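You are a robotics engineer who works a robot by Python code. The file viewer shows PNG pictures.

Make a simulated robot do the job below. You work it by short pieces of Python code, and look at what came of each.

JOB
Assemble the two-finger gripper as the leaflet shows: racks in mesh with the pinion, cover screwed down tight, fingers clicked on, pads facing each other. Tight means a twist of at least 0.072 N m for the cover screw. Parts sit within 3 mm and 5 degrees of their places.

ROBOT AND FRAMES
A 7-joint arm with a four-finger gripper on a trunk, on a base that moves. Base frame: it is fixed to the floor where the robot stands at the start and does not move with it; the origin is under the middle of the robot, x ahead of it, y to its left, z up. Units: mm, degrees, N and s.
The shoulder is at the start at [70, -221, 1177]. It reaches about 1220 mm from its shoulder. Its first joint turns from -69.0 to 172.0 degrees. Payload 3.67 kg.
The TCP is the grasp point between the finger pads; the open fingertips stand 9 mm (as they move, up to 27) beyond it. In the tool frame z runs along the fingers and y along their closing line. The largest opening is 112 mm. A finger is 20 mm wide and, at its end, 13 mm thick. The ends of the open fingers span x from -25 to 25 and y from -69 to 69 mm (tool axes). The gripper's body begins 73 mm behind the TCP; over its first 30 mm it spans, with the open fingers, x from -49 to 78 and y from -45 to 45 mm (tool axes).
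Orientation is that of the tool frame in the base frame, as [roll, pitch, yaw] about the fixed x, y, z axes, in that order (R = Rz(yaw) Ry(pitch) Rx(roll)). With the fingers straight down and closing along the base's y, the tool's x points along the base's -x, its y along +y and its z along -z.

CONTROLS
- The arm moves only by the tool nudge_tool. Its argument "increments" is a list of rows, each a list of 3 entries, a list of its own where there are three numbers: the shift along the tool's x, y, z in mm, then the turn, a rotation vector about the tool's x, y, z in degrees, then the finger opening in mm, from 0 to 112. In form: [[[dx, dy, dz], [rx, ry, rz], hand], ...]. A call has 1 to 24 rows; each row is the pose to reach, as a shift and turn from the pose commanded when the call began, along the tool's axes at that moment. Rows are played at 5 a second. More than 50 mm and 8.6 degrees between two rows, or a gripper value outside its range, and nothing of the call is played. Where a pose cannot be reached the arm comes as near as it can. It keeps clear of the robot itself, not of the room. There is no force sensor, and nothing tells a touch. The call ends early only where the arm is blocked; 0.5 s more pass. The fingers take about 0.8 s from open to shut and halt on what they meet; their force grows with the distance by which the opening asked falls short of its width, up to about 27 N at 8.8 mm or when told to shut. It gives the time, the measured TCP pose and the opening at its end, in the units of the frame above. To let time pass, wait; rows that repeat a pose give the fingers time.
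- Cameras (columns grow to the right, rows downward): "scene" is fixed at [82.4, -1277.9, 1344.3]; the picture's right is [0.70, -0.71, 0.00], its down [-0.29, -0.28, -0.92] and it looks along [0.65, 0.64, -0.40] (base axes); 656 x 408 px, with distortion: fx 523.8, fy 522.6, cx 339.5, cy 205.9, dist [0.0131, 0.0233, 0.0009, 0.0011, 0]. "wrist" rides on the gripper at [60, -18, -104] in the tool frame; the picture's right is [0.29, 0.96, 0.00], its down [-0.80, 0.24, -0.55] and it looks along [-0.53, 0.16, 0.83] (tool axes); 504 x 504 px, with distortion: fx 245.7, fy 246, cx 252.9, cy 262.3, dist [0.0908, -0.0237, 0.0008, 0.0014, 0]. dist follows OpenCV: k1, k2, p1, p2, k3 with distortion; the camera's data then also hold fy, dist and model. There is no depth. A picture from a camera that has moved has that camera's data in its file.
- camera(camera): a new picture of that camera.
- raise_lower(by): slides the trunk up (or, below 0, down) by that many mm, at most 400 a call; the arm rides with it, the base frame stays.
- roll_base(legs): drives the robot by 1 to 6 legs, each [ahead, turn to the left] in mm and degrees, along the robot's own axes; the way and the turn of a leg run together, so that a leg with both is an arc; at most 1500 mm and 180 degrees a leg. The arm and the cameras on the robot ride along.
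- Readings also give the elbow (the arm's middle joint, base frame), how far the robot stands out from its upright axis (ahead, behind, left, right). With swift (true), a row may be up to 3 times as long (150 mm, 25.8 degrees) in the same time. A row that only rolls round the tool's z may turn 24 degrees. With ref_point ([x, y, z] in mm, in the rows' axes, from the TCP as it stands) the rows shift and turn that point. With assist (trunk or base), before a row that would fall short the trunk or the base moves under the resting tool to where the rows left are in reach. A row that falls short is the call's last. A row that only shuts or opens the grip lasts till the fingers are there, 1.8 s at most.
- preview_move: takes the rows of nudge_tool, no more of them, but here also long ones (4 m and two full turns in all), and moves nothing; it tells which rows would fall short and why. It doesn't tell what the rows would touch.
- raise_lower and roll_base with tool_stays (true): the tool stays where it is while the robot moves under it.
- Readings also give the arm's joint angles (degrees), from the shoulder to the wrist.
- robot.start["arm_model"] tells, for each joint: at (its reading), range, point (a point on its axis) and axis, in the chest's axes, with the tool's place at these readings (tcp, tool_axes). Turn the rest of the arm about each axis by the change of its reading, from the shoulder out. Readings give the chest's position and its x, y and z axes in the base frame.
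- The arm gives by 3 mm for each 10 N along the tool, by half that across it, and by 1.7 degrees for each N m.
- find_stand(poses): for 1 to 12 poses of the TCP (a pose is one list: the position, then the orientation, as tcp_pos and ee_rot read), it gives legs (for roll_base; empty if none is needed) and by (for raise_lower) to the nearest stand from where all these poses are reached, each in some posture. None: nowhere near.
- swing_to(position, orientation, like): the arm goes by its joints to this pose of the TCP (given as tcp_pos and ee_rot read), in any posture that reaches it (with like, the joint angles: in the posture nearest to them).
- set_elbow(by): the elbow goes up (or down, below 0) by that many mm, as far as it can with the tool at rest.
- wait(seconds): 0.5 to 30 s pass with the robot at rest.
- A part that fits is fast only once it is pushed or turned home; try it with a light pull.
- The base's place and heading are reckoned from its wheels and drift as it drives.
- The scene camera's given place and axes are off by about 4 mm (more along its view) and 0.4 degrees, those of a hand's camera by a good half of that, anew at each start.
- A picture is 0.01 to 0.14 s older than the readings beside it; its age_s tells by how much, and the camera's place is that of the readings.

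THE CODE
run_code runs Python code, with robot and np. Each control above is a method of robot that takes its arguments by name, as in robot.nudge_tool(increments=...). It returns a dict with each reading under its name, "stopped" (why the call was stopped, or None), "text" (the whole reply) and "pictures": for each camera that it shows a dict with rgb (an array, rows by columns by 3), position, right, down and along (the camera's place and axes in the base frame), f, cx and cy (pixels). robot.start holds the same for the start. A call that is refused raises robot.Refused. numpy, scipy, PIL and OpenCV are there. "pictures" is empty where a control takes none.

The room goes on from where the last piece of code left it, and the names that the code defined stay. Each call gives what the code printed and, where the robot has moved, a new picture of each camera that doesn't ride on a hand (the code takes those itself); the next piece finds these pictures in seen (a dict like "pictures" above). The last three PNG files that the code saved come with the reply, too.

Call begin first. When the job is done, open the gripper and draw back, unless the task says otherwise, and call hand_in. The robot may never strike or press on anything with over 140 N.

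Request:
begin()

```text
The code runs in /workdir/runs/start0.
t: 0.0
tcp_pos: [565.4, -291.5, 1145.0]
ee_rot: [-180.0, 0.2, -179.9]
finger_gap: 112.0
joint angles: [169.5, 23.6, 6.0, 124.0, -31.6, -51.5, 22.7]
elbow: [192.1, -426.6, 1637.2]
trunk travel left (down, up): [-625.0, 215.0]
robot x, y, heading: [1.4, 1.7, -0.0]
stands out: [632.0, 280.0, 300.0, 511.0]
chest position: [-0.7, -0.3, 1176.8]
chest axes: [[1.0, 0.0, -0.0001], [0.0, 1.0, 0.0004], [0.0001, -0.0004, 1.0]]
at 0 s; pictures: scene
```

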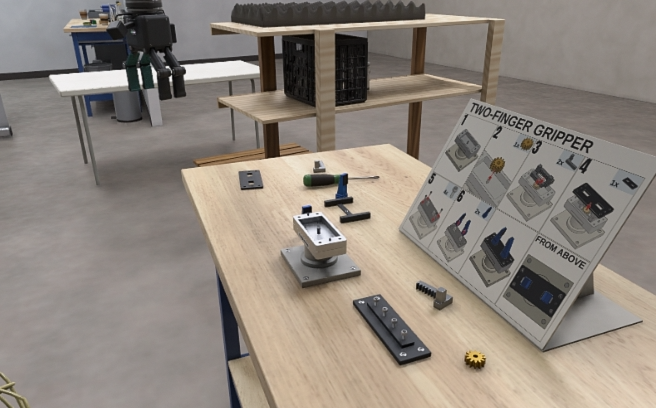

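```python
import numpy as np, cv2
from PIL import Image
print(robot.start.keys())
print(robot.start['arm_model'])
s=robot.camera(camera='scene'); w=robot.camera(camera='wrist')
print(w['text'])
print({k:v for k,v in w['pictures']['wrist'].items() if k!='rgb'})
im=s['pictures']['scene']['rgb']
Image.fromarray(im).resize((1968,1224),Image.LANCZOS).save('s.png')
Image.fromarray(w['pictures']['wrist']['rgb']).resize((1008,1008),Image.LANCZOS).save('w.png')
```

```text
dict_keys(['stopped', 'text', 't', 'tcp_pos', 'ee_rot', 'finger_gap', 'joint angles', 'elbow', 'trunk travel left (down, up)', 'robot x, y, heading', 'stands out', 'chest position', 'chest axes', 'pictures', 'arm_model'])
{'at': [169.46, 23.6, 6.0, 124.03, -31.63, -51.55, 22.7], 'range': [[-66.0, 170.0], [-23.0, 147.0], [-147.0, 147.0], [2.0, 144.0], [-164.0, 164.0], [-115.0, 115.0], [-172.0, 172.0]], 'point': [[69.9, -135.7, 0.1], [69.9, -221.0, 0.2], [96.0, -283.4, 140.8], [193.0, -425.5, 463.6], [329.3, -389.1, 392.7], [565.2, -290.1, 190.0], [565.3, -290.1, 135.0]], 'axis': [[0.0, -1.0, 0.0004], [0.9831, -0.0001, -0.1828], [0.1675, -0.4, 0.9011], [-0.03, 0.9115, 0.4102], [0.7229, 0.3032, -0.6209], [0.3876, -0.9218, 0.0011], [0.0016, -0.0005, -1.0]], 'slides': [False, False, False, False, False, False, False], 'tcp': [565.6, -290.2, -31.5], 'tool_axes': [[-1.0, -0.0018, -0.0016], [-0.0018, 1.0, -0.0005], [0.0016, -0.0005, -1.0]]}
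taken
{'position': array([ 504.2, -309.4, 1247.8]), 'right': array([-2.898e-01,  9.571e-01,  4.000e-04]), 'down': array([0.7964, 0.2409, 0.5548]), 'along': array([ 0.5309,  0.1611, -0.832 ]), 'f': 245.7, 'cx': 252.9, 'cy': 262.3, 'fy': 246.0, 'dist': array([ 0.0908, -0.0237,  0.0008,  0.0014,  0.    ]), 'model': 'radial', 'age_s': 0.049}
at 0 s; pictures: s.png, w.png
```

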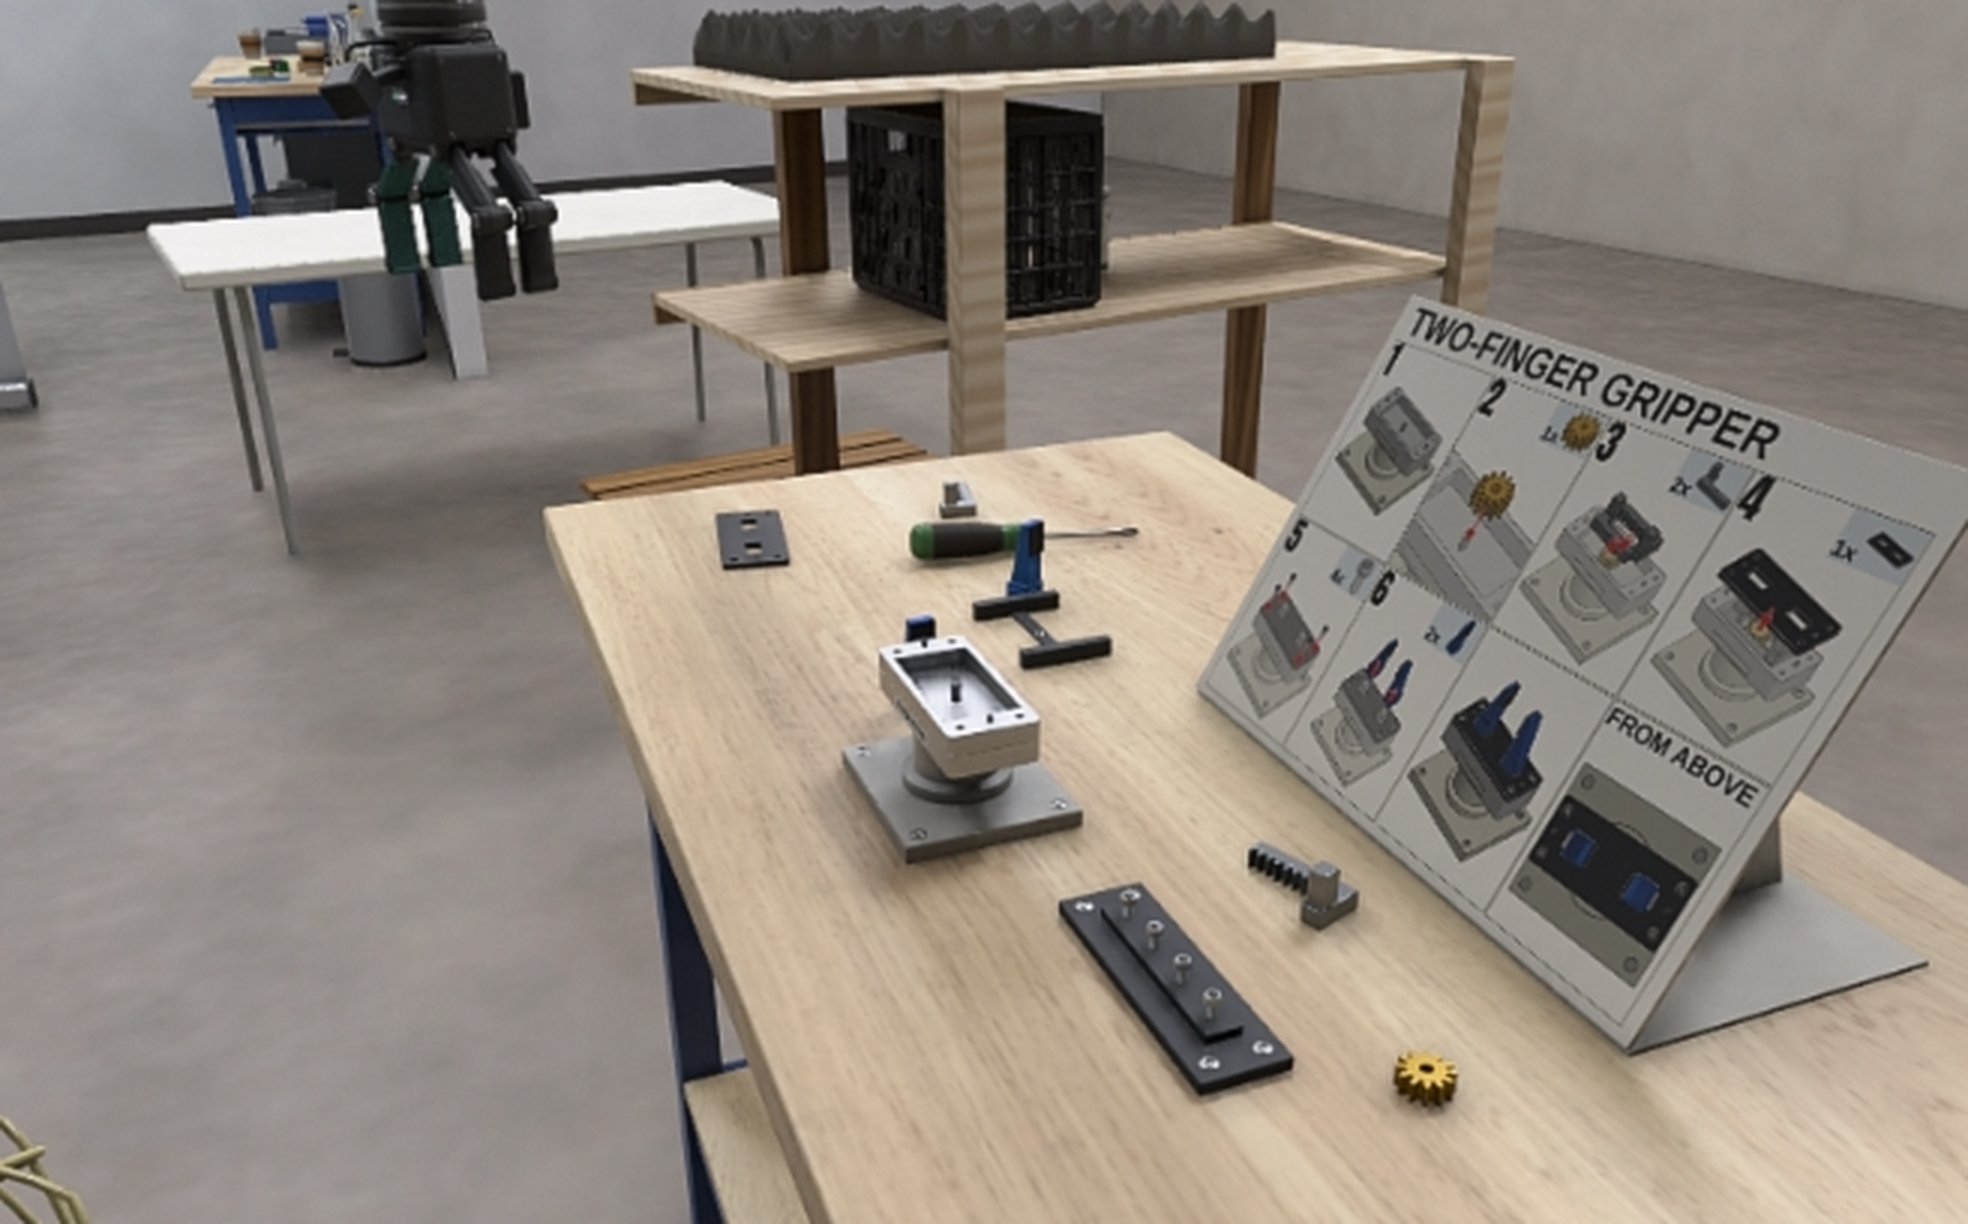

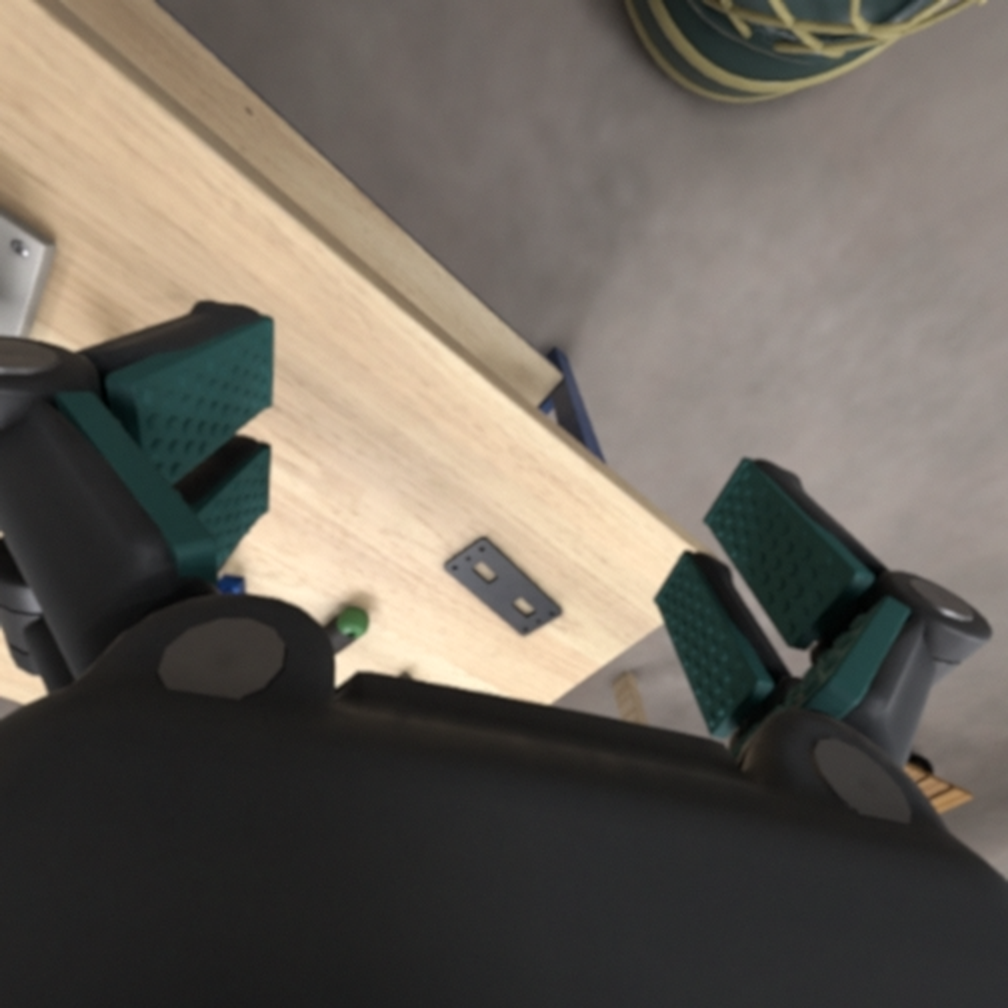

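```python
from scipy.spatial.transform import Rotation as Rot
import time
np.set_printoptions(precision=2,suppress=True,linewidth=150)
def camK(p):
    return np.array([[p['f'],0,p['cx']],[0,p.get('fy',p['f']),p['cy']],[0,0,1.]]), np.array(p.get('dist',np.zeros(5)),float)
def camR(p):
    M=np.array([p['right'],p['down'],p['along']],float).T
    U,_,Vt=np.linalg.svd(M); return U@Vt
def ray(p,uv):
    K,D=camK(p)
    n=cv2.undistortPointsIter(np.array([[uv]],float),K,D,None,None,(3,50,1e-9))[0,0]
    d=camR(p)@np.array([n[0],n[1],1.]); return np.array(p['position'],float),d/np.linalg.norm(d)
def onz(p,uv,z):
    o,d=ray(p,uv); return o+d*(z-o[2])/d[2]
def proj(p,X):
    K,D=camK(p); X=np.atleast_2d(np.array(X,float))
    Xc=(X-np.array(p['position']))@camR(p)
    return cv2.projectPoints(Xc,np.zeros(3),np.zeros(3),K,D)[0][:,0]
def tri(obs):
    A=np.zeros((3,3));b=np.zeros(3)
    rs=[ray(p,uv) for p,uv in obs]
    for o,d in rs:
        M=np.eye(3)-np.outer(d,d);A+=M;b+=M@o
    X=np.linalg.solve(A,b)
    return X,[round(float(np.linalg.norm(np.cross(X-o,d))),2) for o,d in rs]
S0=s['pictures']['scene'];W0=w['pictures']['wrist']
print({k:v for k,v in S0.items() if k!='rgb'})
X,e=tri([(S0,(250.4,179.3)),(W0,(251.7,292.5))]);print(X,e)
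zt=X[2]-3
for n,uv in dict(cover=(752,539),rackA=(957,510),sd=(965,545),sdtip=(1138,535),fingA=(1025,590),T=(1040,635),housingbase=(962,795),rackB=(1328,915),screws=(1175,990),pinion=(1426,1088),leafL=(1198,692),leafR=(1630,1052),tab1=(545,510),tab2=(1168,432),tab3=(830,1220)).items():
    print(n,onz(S0,(uv[0]/3-.33,uv[1]/3-.33),zt))
```

```text
{'position': array([   82.4, -1277.9,  1344.3]), 'right': array([ 0.7 , -0.71,  0.  ]), 'down': array([-0.29, -0.28, -0.92]), 'along': array([ 0.65,  0.64, -0.4 ]), 'f': 523.8, 'cx': 339.5, 'cy': 205.9, 'fy': 522.6, 'dist': array([0.01, 0.02, 0.  , 0.  , 0.  ]), 'model': 'radial', 'age_s': 0.033}
[ 825.03 -214.99  859.52] [0.56, 0.56]
cover [ 830.27 -207.97  856.52]
rackA [1007.57 -280.49  856.52]
sd [ 951.09 -350.79  856.52]
sdtip [1074.94 -440.98  856.52]
fingA [ 915.47 -458.67  856.52]
T [ 860.53 -528.64  856.52]
housingbase [ 654.73 -661.04  856.52]
rackB [ 705.68 -894.33  856.52]
screws [ 596.87 -877.73  856.52]
pinion [  621.86 -1005.37   856.52]
leafL [ 868.53 -674.17  856.52]
leafR [  712.1  -1059.66   856.52]
tab1 [741.88 -12.2  856.52]
tab2 [1332.17 -260.83  856.52]
tab3 [ 378.49 -874.57  856.52]
at 0 s; pictures: none, as the robot has not moved
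```

```python
for uv in [(315,0),(330,30),(370,50),(420,40),(490,2)]:
    print(onz(W0,uv,0),onz(W0,uv,300))
for uv in [(2,375),(28,405)]:
    print(onz(S0,uv,0),onz(S0,uv,300),onz(S0,uv,600))
print(onz(W0,(279,176),0))
def Rof(rpy): return Rot.from_euler('xyz',rpy,degrees=True).as_matrix()
def rpyof(R): return Rot.from_matrix(R).as_euler('xyz',degrees=True)
def Rdown(yaw):  # tool z down; yaw = heading of tool -x (camera looks that way)
    return Rof([180,0,180+yaw])
poses=[[830,-208,900,180,0,157],[1007,-280,900,180,0,157],[622,-1005,900,180,0,157],[655,-661,950,180,0,157]]
print(robot.find_stand(poses=poses))
for i in range(3):
    r=robot.wait(seconds=0.5);print(r['text'])
```

```text
[ 204.7  -178.33    0.  ] [ 276.71 -209.84  300.  ]
[255.94 -94.39   0.  ] [ 315.63 -146.08  300.  ]
[263.65  73.52  -0.  ] [321.48 -18.54 300.  ]
[192.76 231.64   0.  ] [267.63 101.56 300.  ]
[ 47.88 394.14   0.  ] [157.59 225.   300.  ]
[296.46 671.04   0.  ] [248.69 236.11 300.  ] [ 200.92 -198.83  600.  ]
[314.04 443.54   0.  ] [262.35  59.37 300.  ] [ 210.65 -324.79  600.  ]
[777.21 -92.76   0.  ]
{'stopped': None, 'text': 'legs: [[0.0, -26.6], [167.7, 0.0], [0.0, 26.6]]\nby: 0.0', 'legs': [[0.0, -26.6], [167.7, 0.0], [0.0, 26.6]], 'by': 0.0, 'pictures': {}}
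t: 0.5
tcp_pos: [565.5, -291.5, 1145.0]
ee_rot: [-180.0, 0.2, -179.9]
finger_gap: 112.0
joint angles: [169.5, 23.6, 6.0, 124.0, -31.6, -51.5, 22.7]
elbow: [192.1, -426.6, 1637.2]
trunk travel left (down, up): [-625.0, 215.0]
robot x, y, heading: [1.4, 1.7, -0.0]
stands out: [632.0, 280.0, 300.0, 511.0]
chest position: [-0.7, -0.3, 1176.8]
chest axes: [[1.0, 0.0, -0.0001], [0.0, 1.0, 0.0004], [0.0001, -0.0004, 1.0]]
t: 1.0
tcp_pos: [565.5, -291.5, 1145.0]
ee_rot: [-180.0, 0.2, -179.9]
finger_gap: 112.0
joint angles: [169.5, 23.6, 6.0, 124.0, -31.6, -51.5, 22.7]
elbow: [192.1, -426.6, 1637.2]
trunk travel left (down, up): [-625.0, 215.0]
robot x, y, heading: [1.4, 1.7, -0.0]
stands out: [632.0, 280.0, 300.0, 511.0]
chest position: [-0.7, -0.3, 1176.8]
chest axes: [[1.0, 0.0, -0.0001], [0.0, 1.0, 0.0004], [0.0001, -0.0004, 1.0]]
t: 1.5
tcp_pos: [565.4, -291.5, 1144.9]
ee_rot: [-180.0, 0.2, -179.9]
finger_gap: 112.0
joint angles: [169.5, 23.6, 6.0, 124.0, -31.6, -51.5, 22.7]
elbow: [192.1, -426.6, 1637.2]
trunk travel left (down, up): [-625.0, 215.0]
robot x, y, heading: [1.4, 1.7, -0.0]
stands out: [632.0, 280.0, 300.0, 511.0]
chest position: [-0.7, -0.3, 1176.8]
chest axes: [[1.0, 0.0, -0.0001], [0.0, 1.0, 0.0004], [0.0001, -0.0004, 1.0]]
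at 2 s; pictures: scene
```

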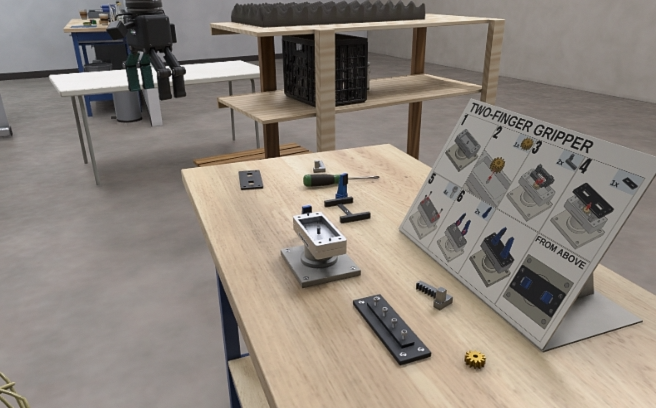

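```python
r=robot.roll_base(legs=[[0,-23],[220,0]]);print(r['text'])
w=robot.camera(camera='wrist')
Image.fromarray(w['pictures']['wrist']['rgb']).resize((1008,1008),Image.LANCZOS).save('w.png')
```

```text
t: 4.7
tcp_pos: [612.7, -578.3, 1144.0]
ee_rot: [-180.0, 0.1, 156.7]
finger_gap: 112.0
joint angles: [169.4, 23.6, 6.0, 124.0, -31.6, -51.5, 22.7]
elbow: [215.6, -554.9, 1640.8]
trunk travel left (down, up): [-625.0, 215.0]
robot x, y, heading: [208.1, -86.3, -23.1]
stands out: [634.0, 280.0, 300.0, 511.0]
chest position: [207.6, -90.0, 1177.3]
chest axes: [[0.9186, -0.3952, -0.001], [0.3952, 0.9186, 0.0006], [0.0007, -0.0009, 1.0]]
at 5 s; pictures: scene, w.png
```

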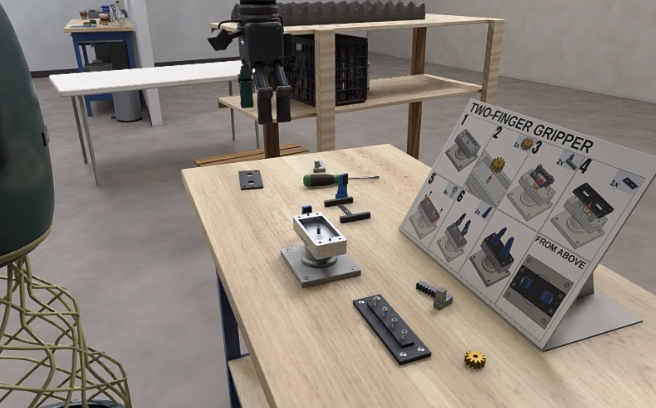

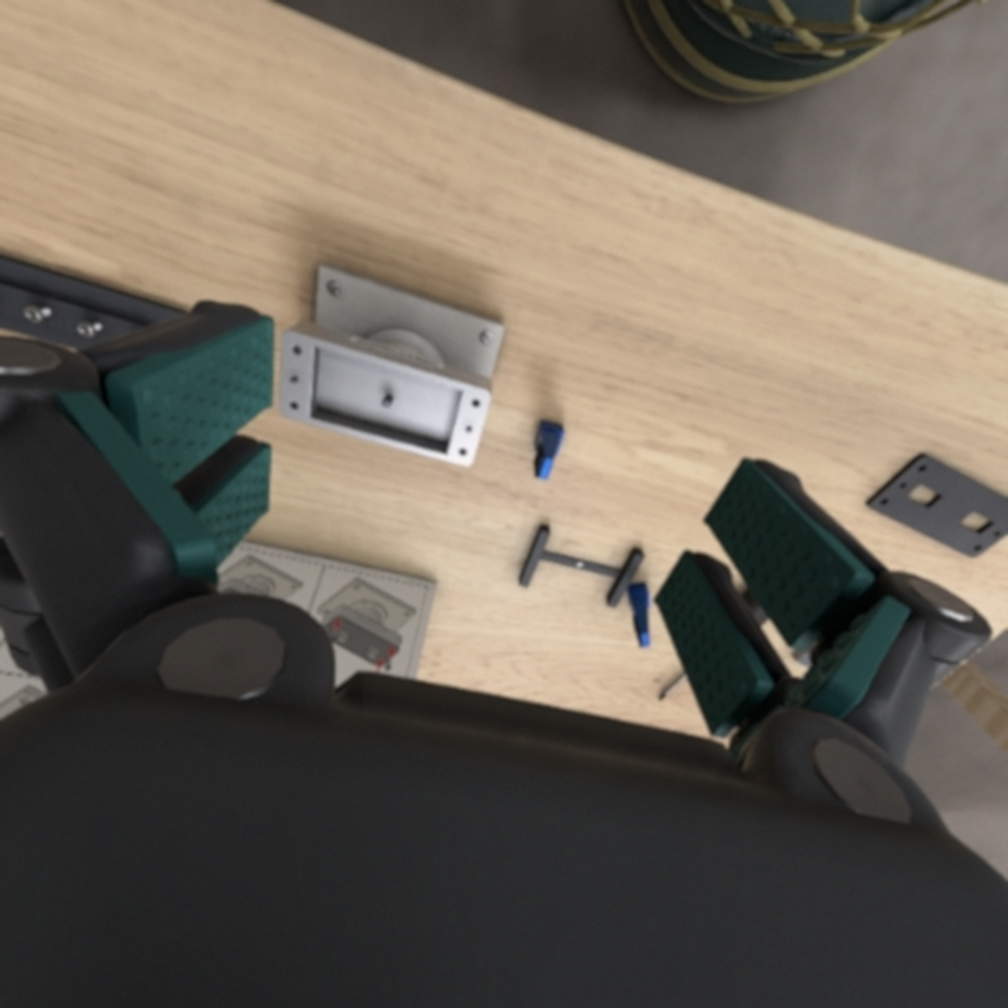

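```python
from scipy.spatial.transform import Slerp
LAST=r; GRIP=112.
def state():
    global LAST
    LAST=robot.camera(camera='wrist'); return LAST
def pose(r=None):
    r=r or LAST
    return np.array(r['tcp_pos'],float),Rof(r['ee_rot'])
print(w.keys())
CP,CR=pose(r)   # commanded pose (tracked)
def rows_to(wps,step=30,rstep=8,P0=None,R0=None,g0=None):
    # wps: list of (pos,R,grip); returns absolute rows
    P=CP if P0 is None else P0; R=CR if R0 is None else R0; g=GRIP if g0 is None else g0
    out=[]
    for p,Rn,gn in wps:
        p=P if p is None else np.array(p,float); Rn=R if Rn is None else Rn; gn=g if gn is None else gn
        rv=Rot.from_matrix(R.T@Rn).as_rotvec()
        n=max(1,int(np.ceil(np.linalg.norm(p-P)/step-1e-6)),int(np.ceil(np.degrees(np.linalg.norm(rv))/rstep-1e-6)))
        for i in range(1,n+1):
            out.append((P+(p-P)*i/n,R@Rot.from_rotvec(rv*i/n).as_matrix(),gn))
        P,R,g=p,Rn,gn
    return out
def rel(rows):
    return [[(CR.T@(p-CP)).tolist(),np.degrees(Rot.from_matrix(CR.T@R).as_rotvec()).tolist(),float(g)] for p,R,g in rows]
def play(rows,quiet=False):
    global CP,CR,GRIP,LAST
    i=0
    while i<len(rows):
        ch=rows[i:i+24]
        # keep total rotation of a chunk below 170 deg
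        k=len(ch)
        for j,(p,R,g) in enumerate(ch):
            if np.degrees(Rot.from_matrix(CR.T@R).magnitude())>165: k=j;break
        ch=ch[:k]
        LAST=robot.nudge_tool(increments=rel(ch))
        CP,CR,GRIP=ch[-1][0].copy(),ch[-1][1].copy(),ch[-1][2]
        i+=k
        if LAST['stopped']:
            print('STOPPED',LAST['text']); CP,CR=pose(); return False
    if not quiet: rep()
    return True
def rep():
    P,R=pose()
    print('tcp',P,'err',P-CP,'rot err',np.degrees(Rot.from_matrix(R@CR.T).as_rotvec()),'gap',LAST['finger_gap'],'q',LAST['joint angles'])
def go(p=None,R=None,g=None,step=30,rstep=8,quiet=False):
    return play(rows_to([(p,R,g)],step,rstep),quiet)
def prev(wps):
    rows=[(np.array(p,float),R,GRIP) for p,R in wps]
    print(robot.preview_move(increments=rel(rows))['text'])
PICS={}
def snap(name,save=True,sc=2):
    r=robot.camera(camera='wrist'); p=dict(r['pictures']['wrist']); p['tcp']=pose(LAST); p['gap']=LAST['finger_gap'];p['cmd']=(CP.copy(),CR.copy())
    PICS[name]=p
    if save: Image.fromarray(p['rgb']).resize((504*sc,504*sc),Image.BICUBIC).save(name+'.png')
    return p
TH=-23.0
U=np.array([np.cos(np.radians(TH)),np.sin(np.radians(TH)),0]);V=np.array([-U[1],U[0],0]);Z=np.array([0,0,1.])
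def T(u,v,z): return U*u+V*v+Z*z
def toT(X): X=np.array(X,float); return np.stack([X@U,X@V,X@Z],-1)
def Rt(yaw=0,tilt=0):  # yaw relative to the bench; tilt>0 tips the fingers toward where the camera looks
    return Rdown(TH+yaw)@Rot.from_euler('y',-tilt,degrees=True).as_matrix()
CAMT=np.array([60,-18,-104.]); CAMR=camR(dict(right=[0.29,0.96,0],down=[-0.80,0.24,-0.55],along=[-0.53,0.16,0.83]))
def lookpose(X,d,R,px=(252,220)):
    n=np.array([(px[0]-252.9)/245.7,(px[1]-262.3)/246,1]);n/=np.linalg.norm(n)
    return np.array(X,float)-R@(CAMT+CAMR@n*d)
R=Rt(-10,30); P=lookpose(T(1130,-490,975),270,R)
print(toT(P),toT(CP),R[:,2])
prev([(P,R)])
```

```text
dict_keys(['stopped', 'text', 'taken', 'pictures'])
[1019.43 -483.27 1076.67] [ 789.95 -292.93 1144.  ] [ 0.42 -0.27 -0.87]
every row is in reach
at 5 s; pictures: scene
```

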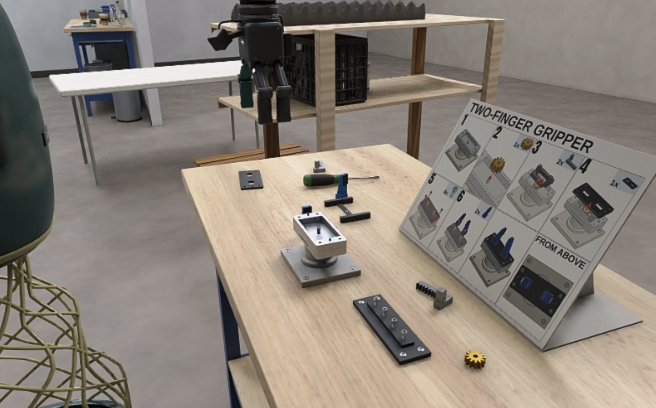

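```python
o,d=ray(S0,(1410/3,295/3)); t=(-281-o@V)/(d@V); print(toT(o+t*d))
go(P,R)
p=snap('l1')
im=Image.fromarray(p['rgb']).rotate(180).resize((1512,1512),Image.BICUBIC);im.save('l1.png')
```

```text
[1207.92 -281.   1121.81]
tcp [ 748.8 -844.3 1076.7] err [-0.76 -1.13  0.03] rot err [ 0.2  -0.01  0.1 ] gap 112.0 q [152.5, 25.8, -6.3, 104.6, -44.4, -18.1, 25.8]
at 8 s; pictures: scene, l1.png
```

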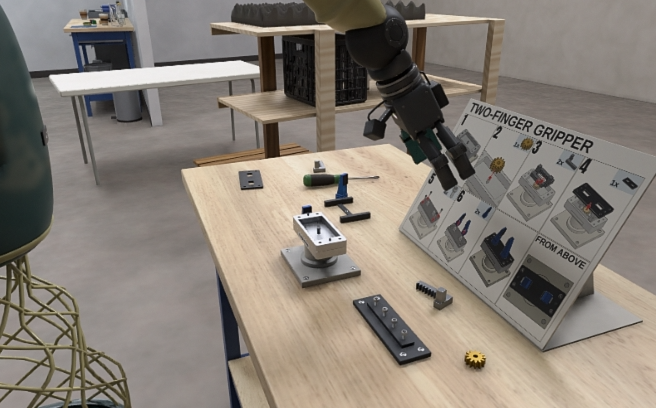

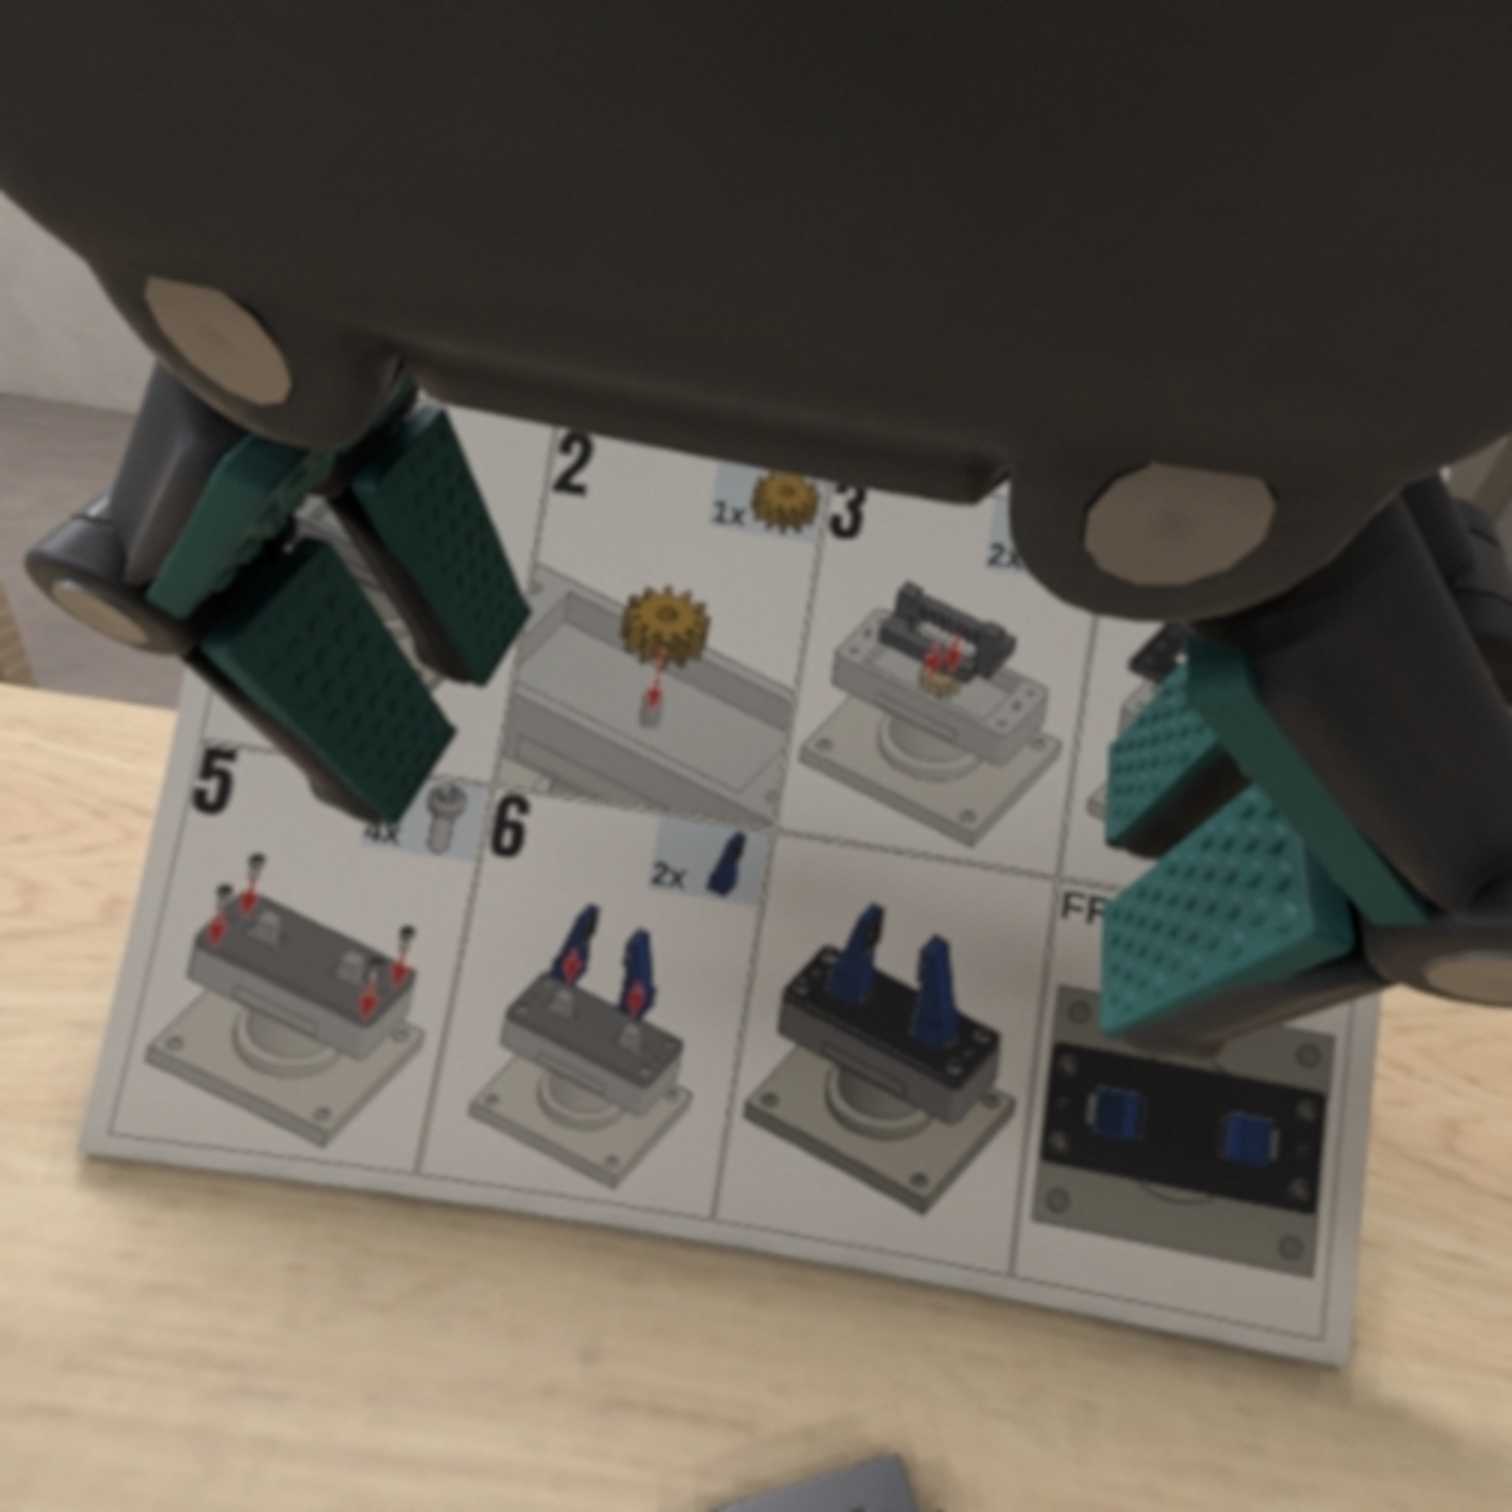

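```python
LN=-0.877*U+0.48*Z; L0=T(1062.5,-281,857)
def onleaf(p,uv):
    o,d=ray(p,uv); return o+d*((L0-o)@LN)/(d@LN)
X3=onleaf(PICS['l1'],(503-940/3,503-660/3)); XA=onleaf(PICS['l1'],(503-1180/3,503-1120/3))
print(toT(X3),toT(XA))
def tips(P,R): return np.array([P+R@np.array([x,y,12]) for x in(-25,25) for y in(-69,69)])
R=Rt(-5,45);P=lookpose(X3,170,R,(252,235));print((tips(P,R)-L0)@LN)
go(P,R);p=snap('l2',False)
Image.fromarray(p['rgb']).rotate(180).crop((120,140,400,420)).resize((1120,1120),Image.BICUBIC).save('l2.png')
go(CP+LN*30)
R=Rt(-5,40);P=lookpose(XA,172,R,(252,235));print((tips(P,R)-L0)@LN,tips(P,R)[:,2])
go(P+LN*30,R);go(P);p=snap('l3',False)
Image.fromarray(p['rgb']).rotate(180).crop((120,140,400,420)).resize((1120,1120),Image.BICUBIC).save('l3.png')
```

```text
[1164.71 -545.69 1043.74] [1095.83 -649.26  917.9 ]
[36.36 25.81 50.28 39.73]
tcp [ 817.5 -941.2 1065.7] err [-1.01 -0.88 -1.11] rot err [0.03 0.21 0.33] gap 112.0 q [143.8, 31.2, -4.2, 93.1, -48.4, -4.5, 19.7]
tcp [ 794.  -929.5 1080.4] err [-0.29  0.54 -0.81] rot err [-0.06  0.03  0.23] gap 112.0 q [147.6, 30.5, -6.9, 96.9, -48.0, -3.3, 19.9]
[36.51 25.96 54.54 43.99] [952.36 952.36 920.22 920.22]
tcp [ 690.6 -998.8  962.4] err [-0.02  0.07  2.51] rot err [-0.09 -0.18  0.3 ] gap 112.0 q [144.8, 44.3, -9.3, 96.2, -52.9, -3.8, 11.1]
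tcp [  712.7 -1010.2   947.4] err [-2.14 -1.05  1.91] rot err [-0.05 -0.09 -0.2 ] gap 112.0 q [140.6, 44.7, -5.4, 92.3, -54.1, -5.3, 12.7]
at 13 s; pictures: scene, l2.png, l3.png
```

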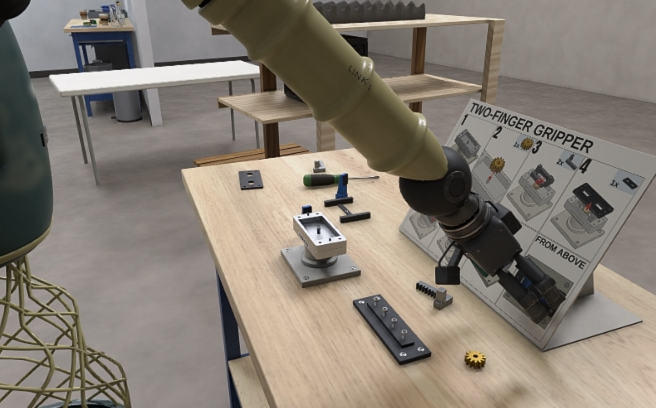

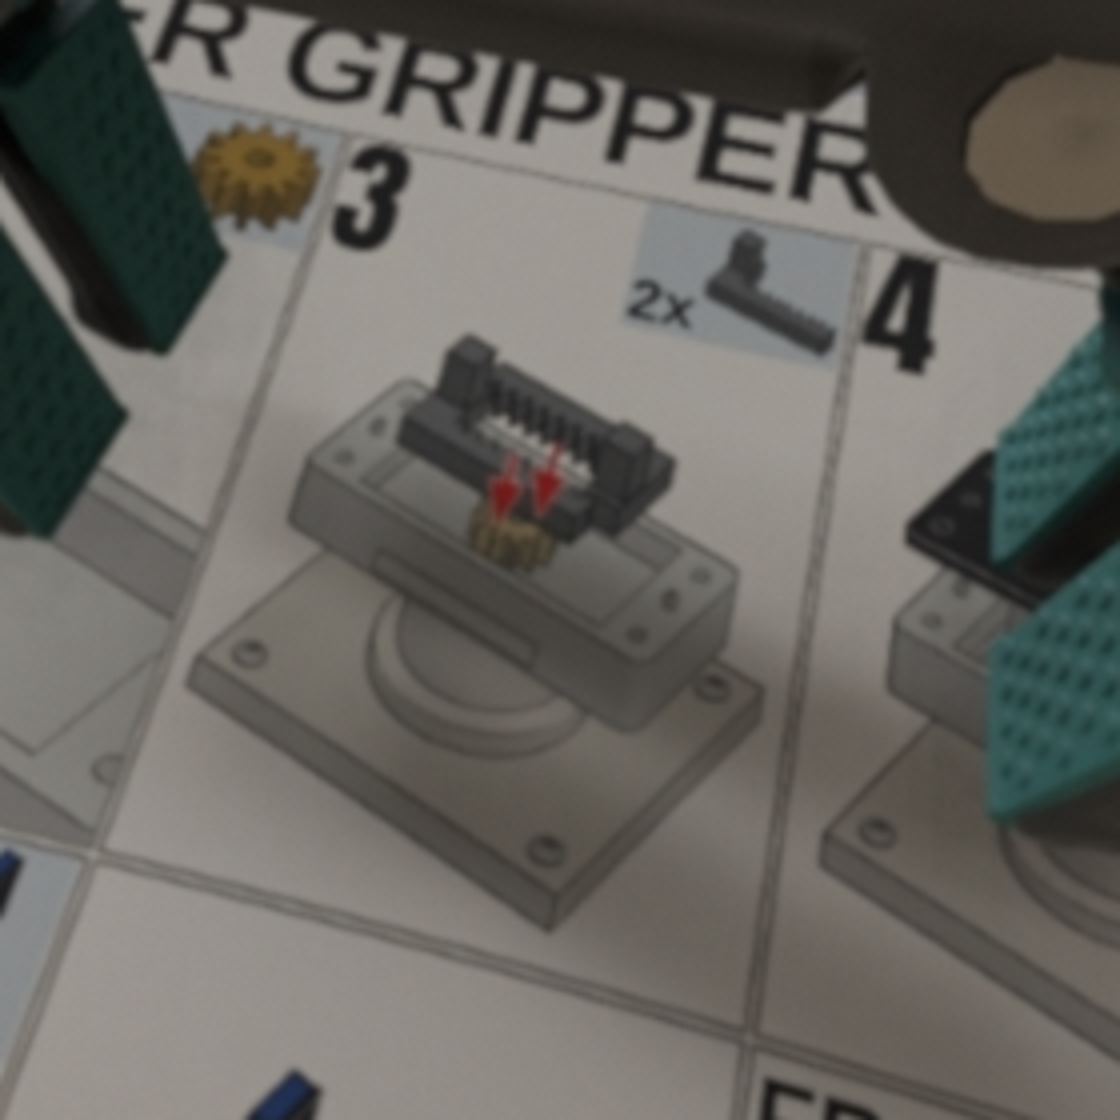

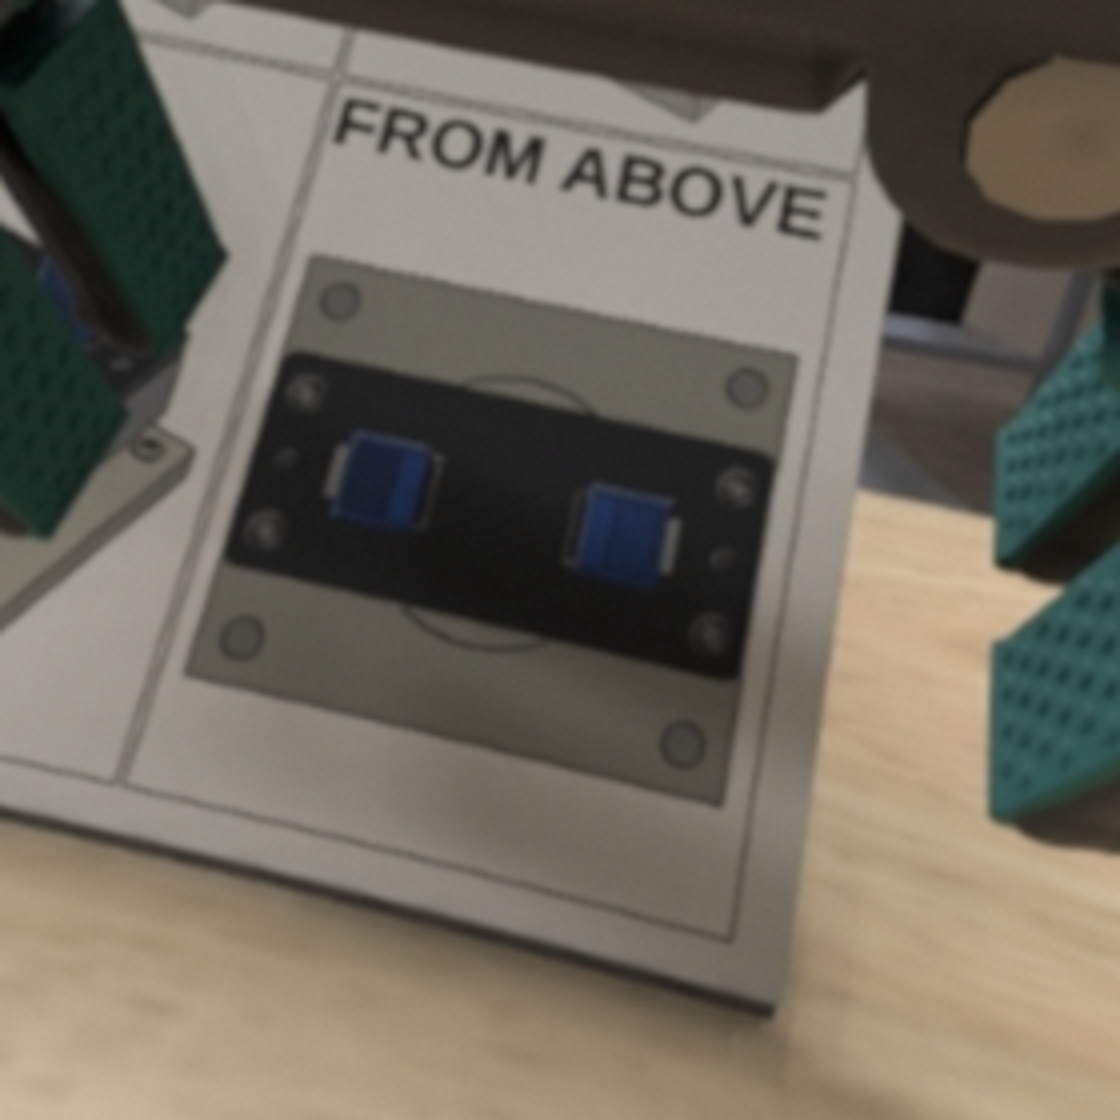

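```python
go(CP+LN*70+Z*40)
ZT=857.
def crop(name,X,half=70,sc=6,out=None,rot=False):
    p=PICS[name];uv=proj(p,X)[0]; x0,y0=int(round(uv[0]))-half,int(round(uv[1]))-half
    im=Image.fromarray(p['rgb']).crop((x0,y0,x0+2*half,y0+2*half)).resize((2*half*sc,2*half*sc),Image.BICUBIC)
    if out: im.save(out)
    return im,(x0,y0,sc)
R=Rt(0,0)
for n,X,h in [('pin1',T(962,-684,ZT+5),150),('scr1',T(890,-576,ZT+20),160),('rackB1',T(996,-549,ZT+10),160)]:
    P=lookpose(X,h,R,(252,170));print(toT(P))
    go(np.r_[P[:2],max(CP[2],960)],R);go(P);snap(n)
```

```text
tcp [ 656.5 -984.7 1022. ] err [-1.83  0.46  2.91] rot err [ 0.02 -0.12 -0.14] gap 112.0 q [155.5, 44.9, -13.4, 101.1, -58.1, -8.5, 15.1]
[ 989.64 -675.28  904.17]
tcp [  647.2 -1007.8  1019.8] err [0.08 0.48 0.71] rot err [0.45 0.03 0.1 ] gap 112.0 q [139.8, 45.4, 4.8, 75.9, -41.5, -63.4, -8.0]
tcp [  646.9 -1007.    904.3] err [-0.22  1.28  0.13] rot err [ 0.28 -0.12 -0.1 ] gap 112.0 q [130.3, 46.6, 6.4, 76.1, -42.3, -54.8, -7.5]
[ 915.48 -567.89  928.92]
tcp [ 620.4 -877.7  960.6] err [-0.41  2.76  0.6 ] rot err [-0.04 -0.09 -0.1 ] gap 112.0 q [146.6, 42.5, -1.8, 98.2, -45.8, -49.3, 5.2]
tcp [ 620.1 -879.3  928.2] err [-0.71  1.16 -0.72] rot err [ 0.26  0.11 -0.  ] gap 112.0 q [143.4, 43.1, -1.2, 97.8, -46.8, -47.1, 5.5]
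[1021.48 -540.89  918.92]
tcp [ 727.6 -897.1  962.1] err [-1.33 -0.08  2.1 ] rot err [ 0.39  0.16 -0.  ] gap 112.0 q [134.2, 38.0, 8.5, 83.5, -40.3, -54.8, 2.8]
tcp [ 728.1 -897.5  919.5] err [-0.83 -0.48  0.58] rot err [0.22 0.01 0.1 ] gap 112.0 q [130.7, 38.2, 9.0, 83.3, -41.0, -51.7, 3.1]
at 23 s; pictures: scene, pin1.png, scr1.png, rackB1.png
```

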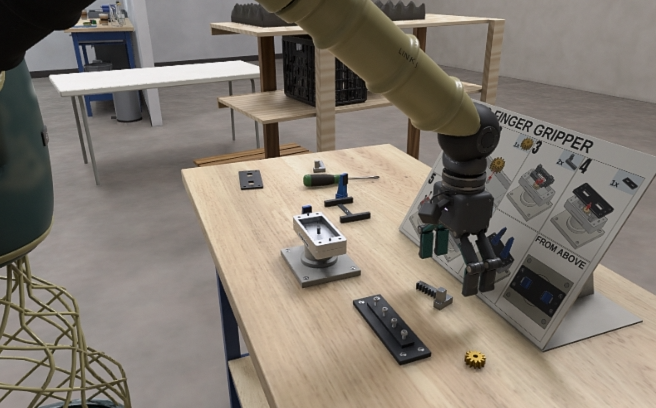

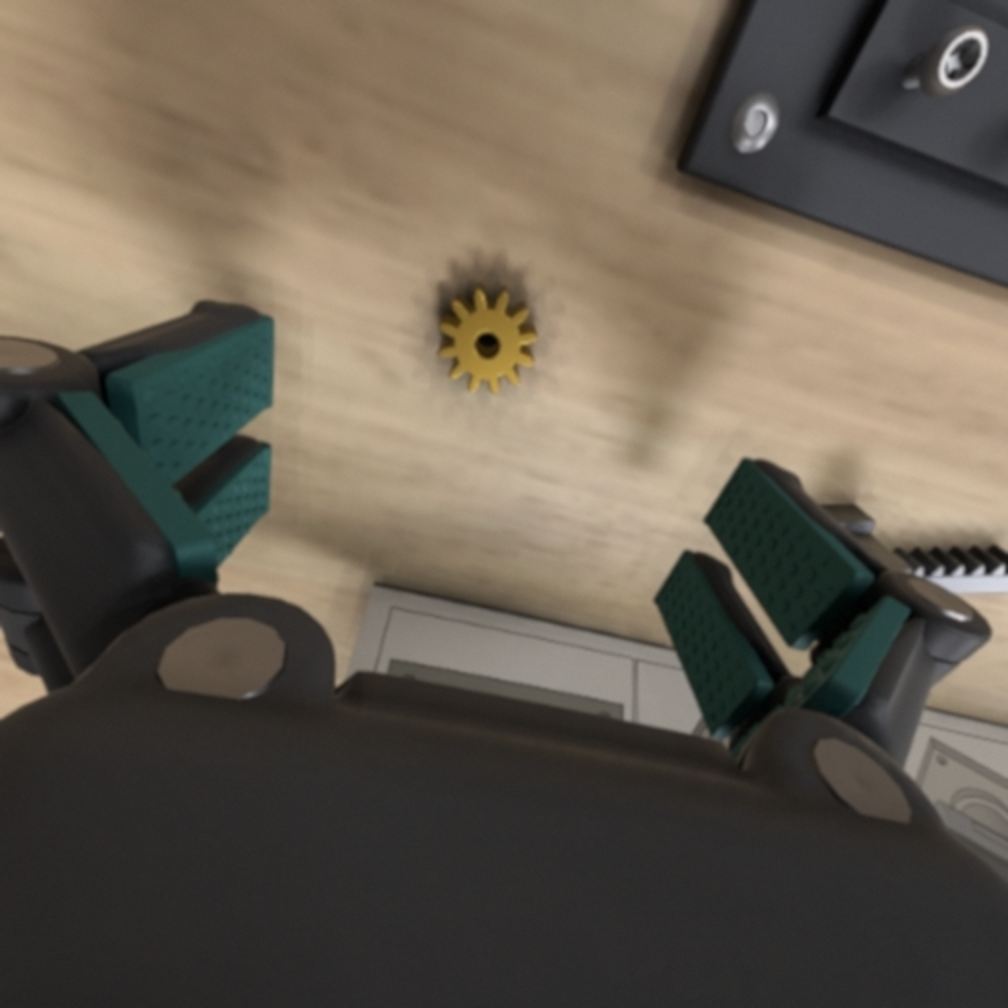

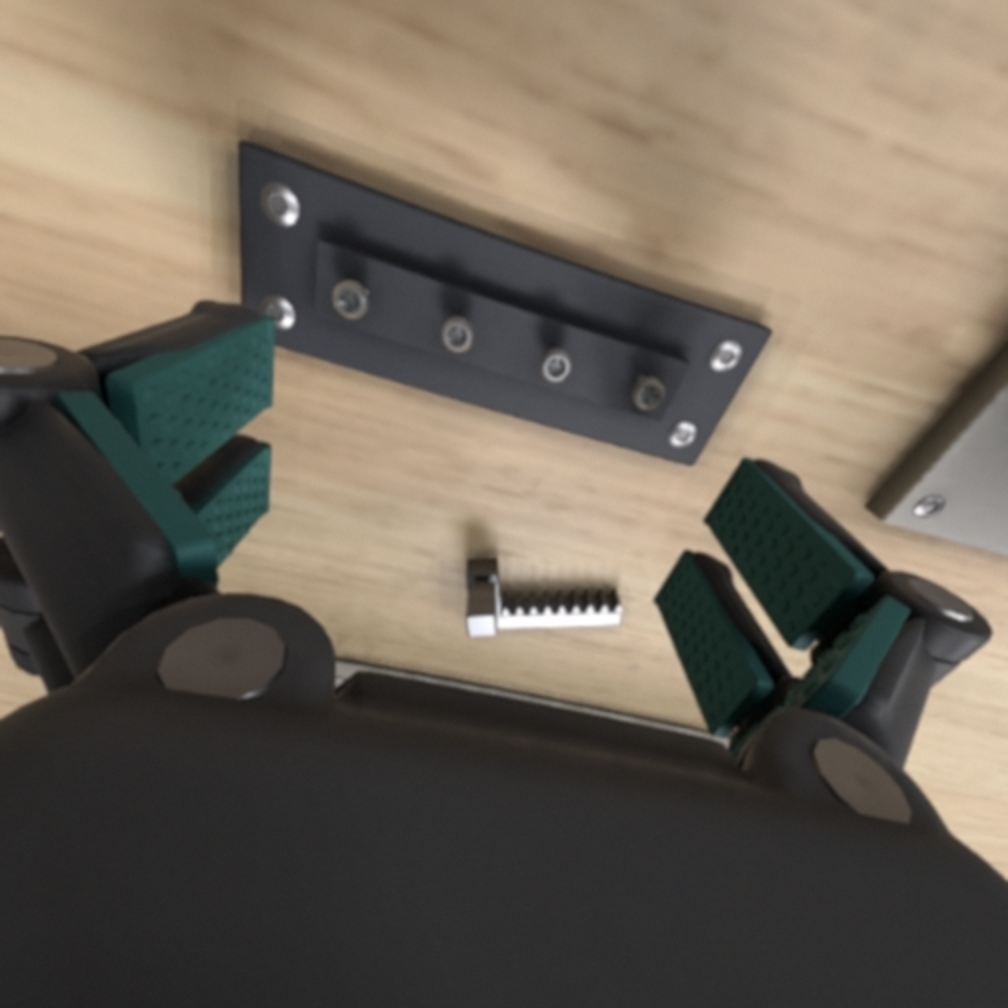

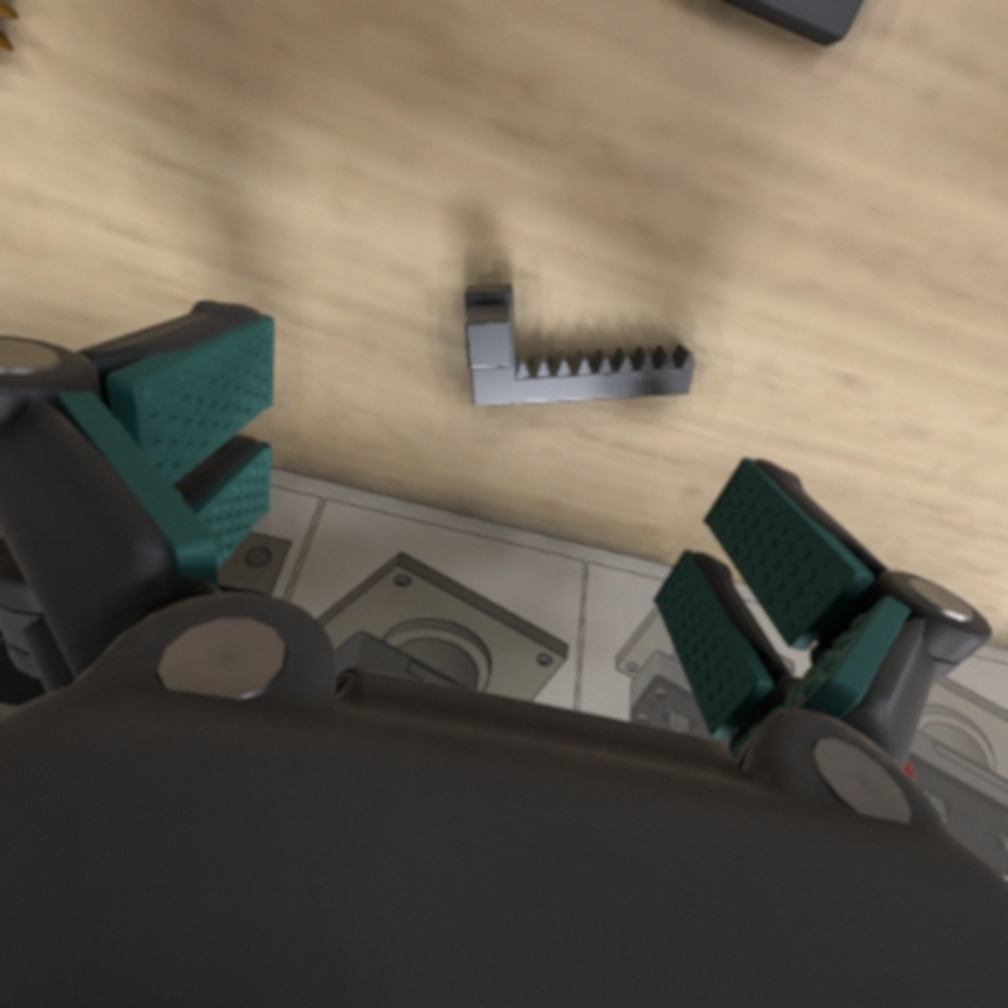

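```python
R=Rt(0,0)
go(CP+Z*90-U*30)
for n,X,h in [('hou1',T(859,-354,ZT+70),160),('H1',T(997,-152,ZT+10),190),('sd1',T(1080,40,ZT+10),210)]:
    P=lookpose(X,h,R,(252,170));print(toT(P))
    go(np.r_[P[:2],1000],R);go(P);snap(n)
```

```text
tcp [ 700.2 -884.1 1009.2] err [-1.12  1.2   0.28] rot err [ 0.18 -0.08  0.  ] gap 112.0 q [141.3, 39.0, 6.2, 88.3, -41.5, -56.6, 4.0]
[ 884.48 -345.89  978.92]
tcp [ 677.2 -664.9 1000.5] err [-1.82 -0.91  0.5 ] rot err [ 0.09 -0.04 -0.  ] gap 112.0 q [149.6, 28.0, 6.1, 114.3, -42.0, -42.7, 23.8]
tcp [ 678.8 -664.1  980.5] err [-0.22 -0.11  1.58] rot err [ 0.41 -0.06  0.2 ] gap 112.0 q [147.5, 27.8, 5.9, 114.2, -42.7, -40.8, 24.2]
[1016.01 -145.75  948.15]
tcp [ 877.8 -530.3 1000.7] err [-0.49  0.85  0.7 ] rot err [0.26 0.11 0.1 ] gap 112.0 q [135.0, 12.6, 22.4, 95.1, -32.7, -49.2, 30.6]
tcp [ 877.9 -530.7  949.7] err [-0.39  0.45  1.55] rot err [0.22 0.01 0.1 ] gap 112.0 q [131.4, 11.8, 21.2, 95.6, -34.0, -44.7, 31.3]
[1094.69   45.01  967.64]
tcp [1022.8 -384.9  999.9] err [-2.46  1.39 -0.1 ] rot err [0.17 0.15 0.1 ] gap 112.0 q [124.9, -2.3, 30.0, 73.5, -27.2, -58.1, 34.9]
tcp [1023.2 -386.   969.1] err [-2.06  0.29  1.46] rot err [0.22 0.01 0.1 ] gap 112.0 q [123.2, -2.8, 29.0, 73.9, -27.4, -55.6, 35.0]
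at 33 s; pictures: scene, hou1.png, H1.png, sd1.png
```

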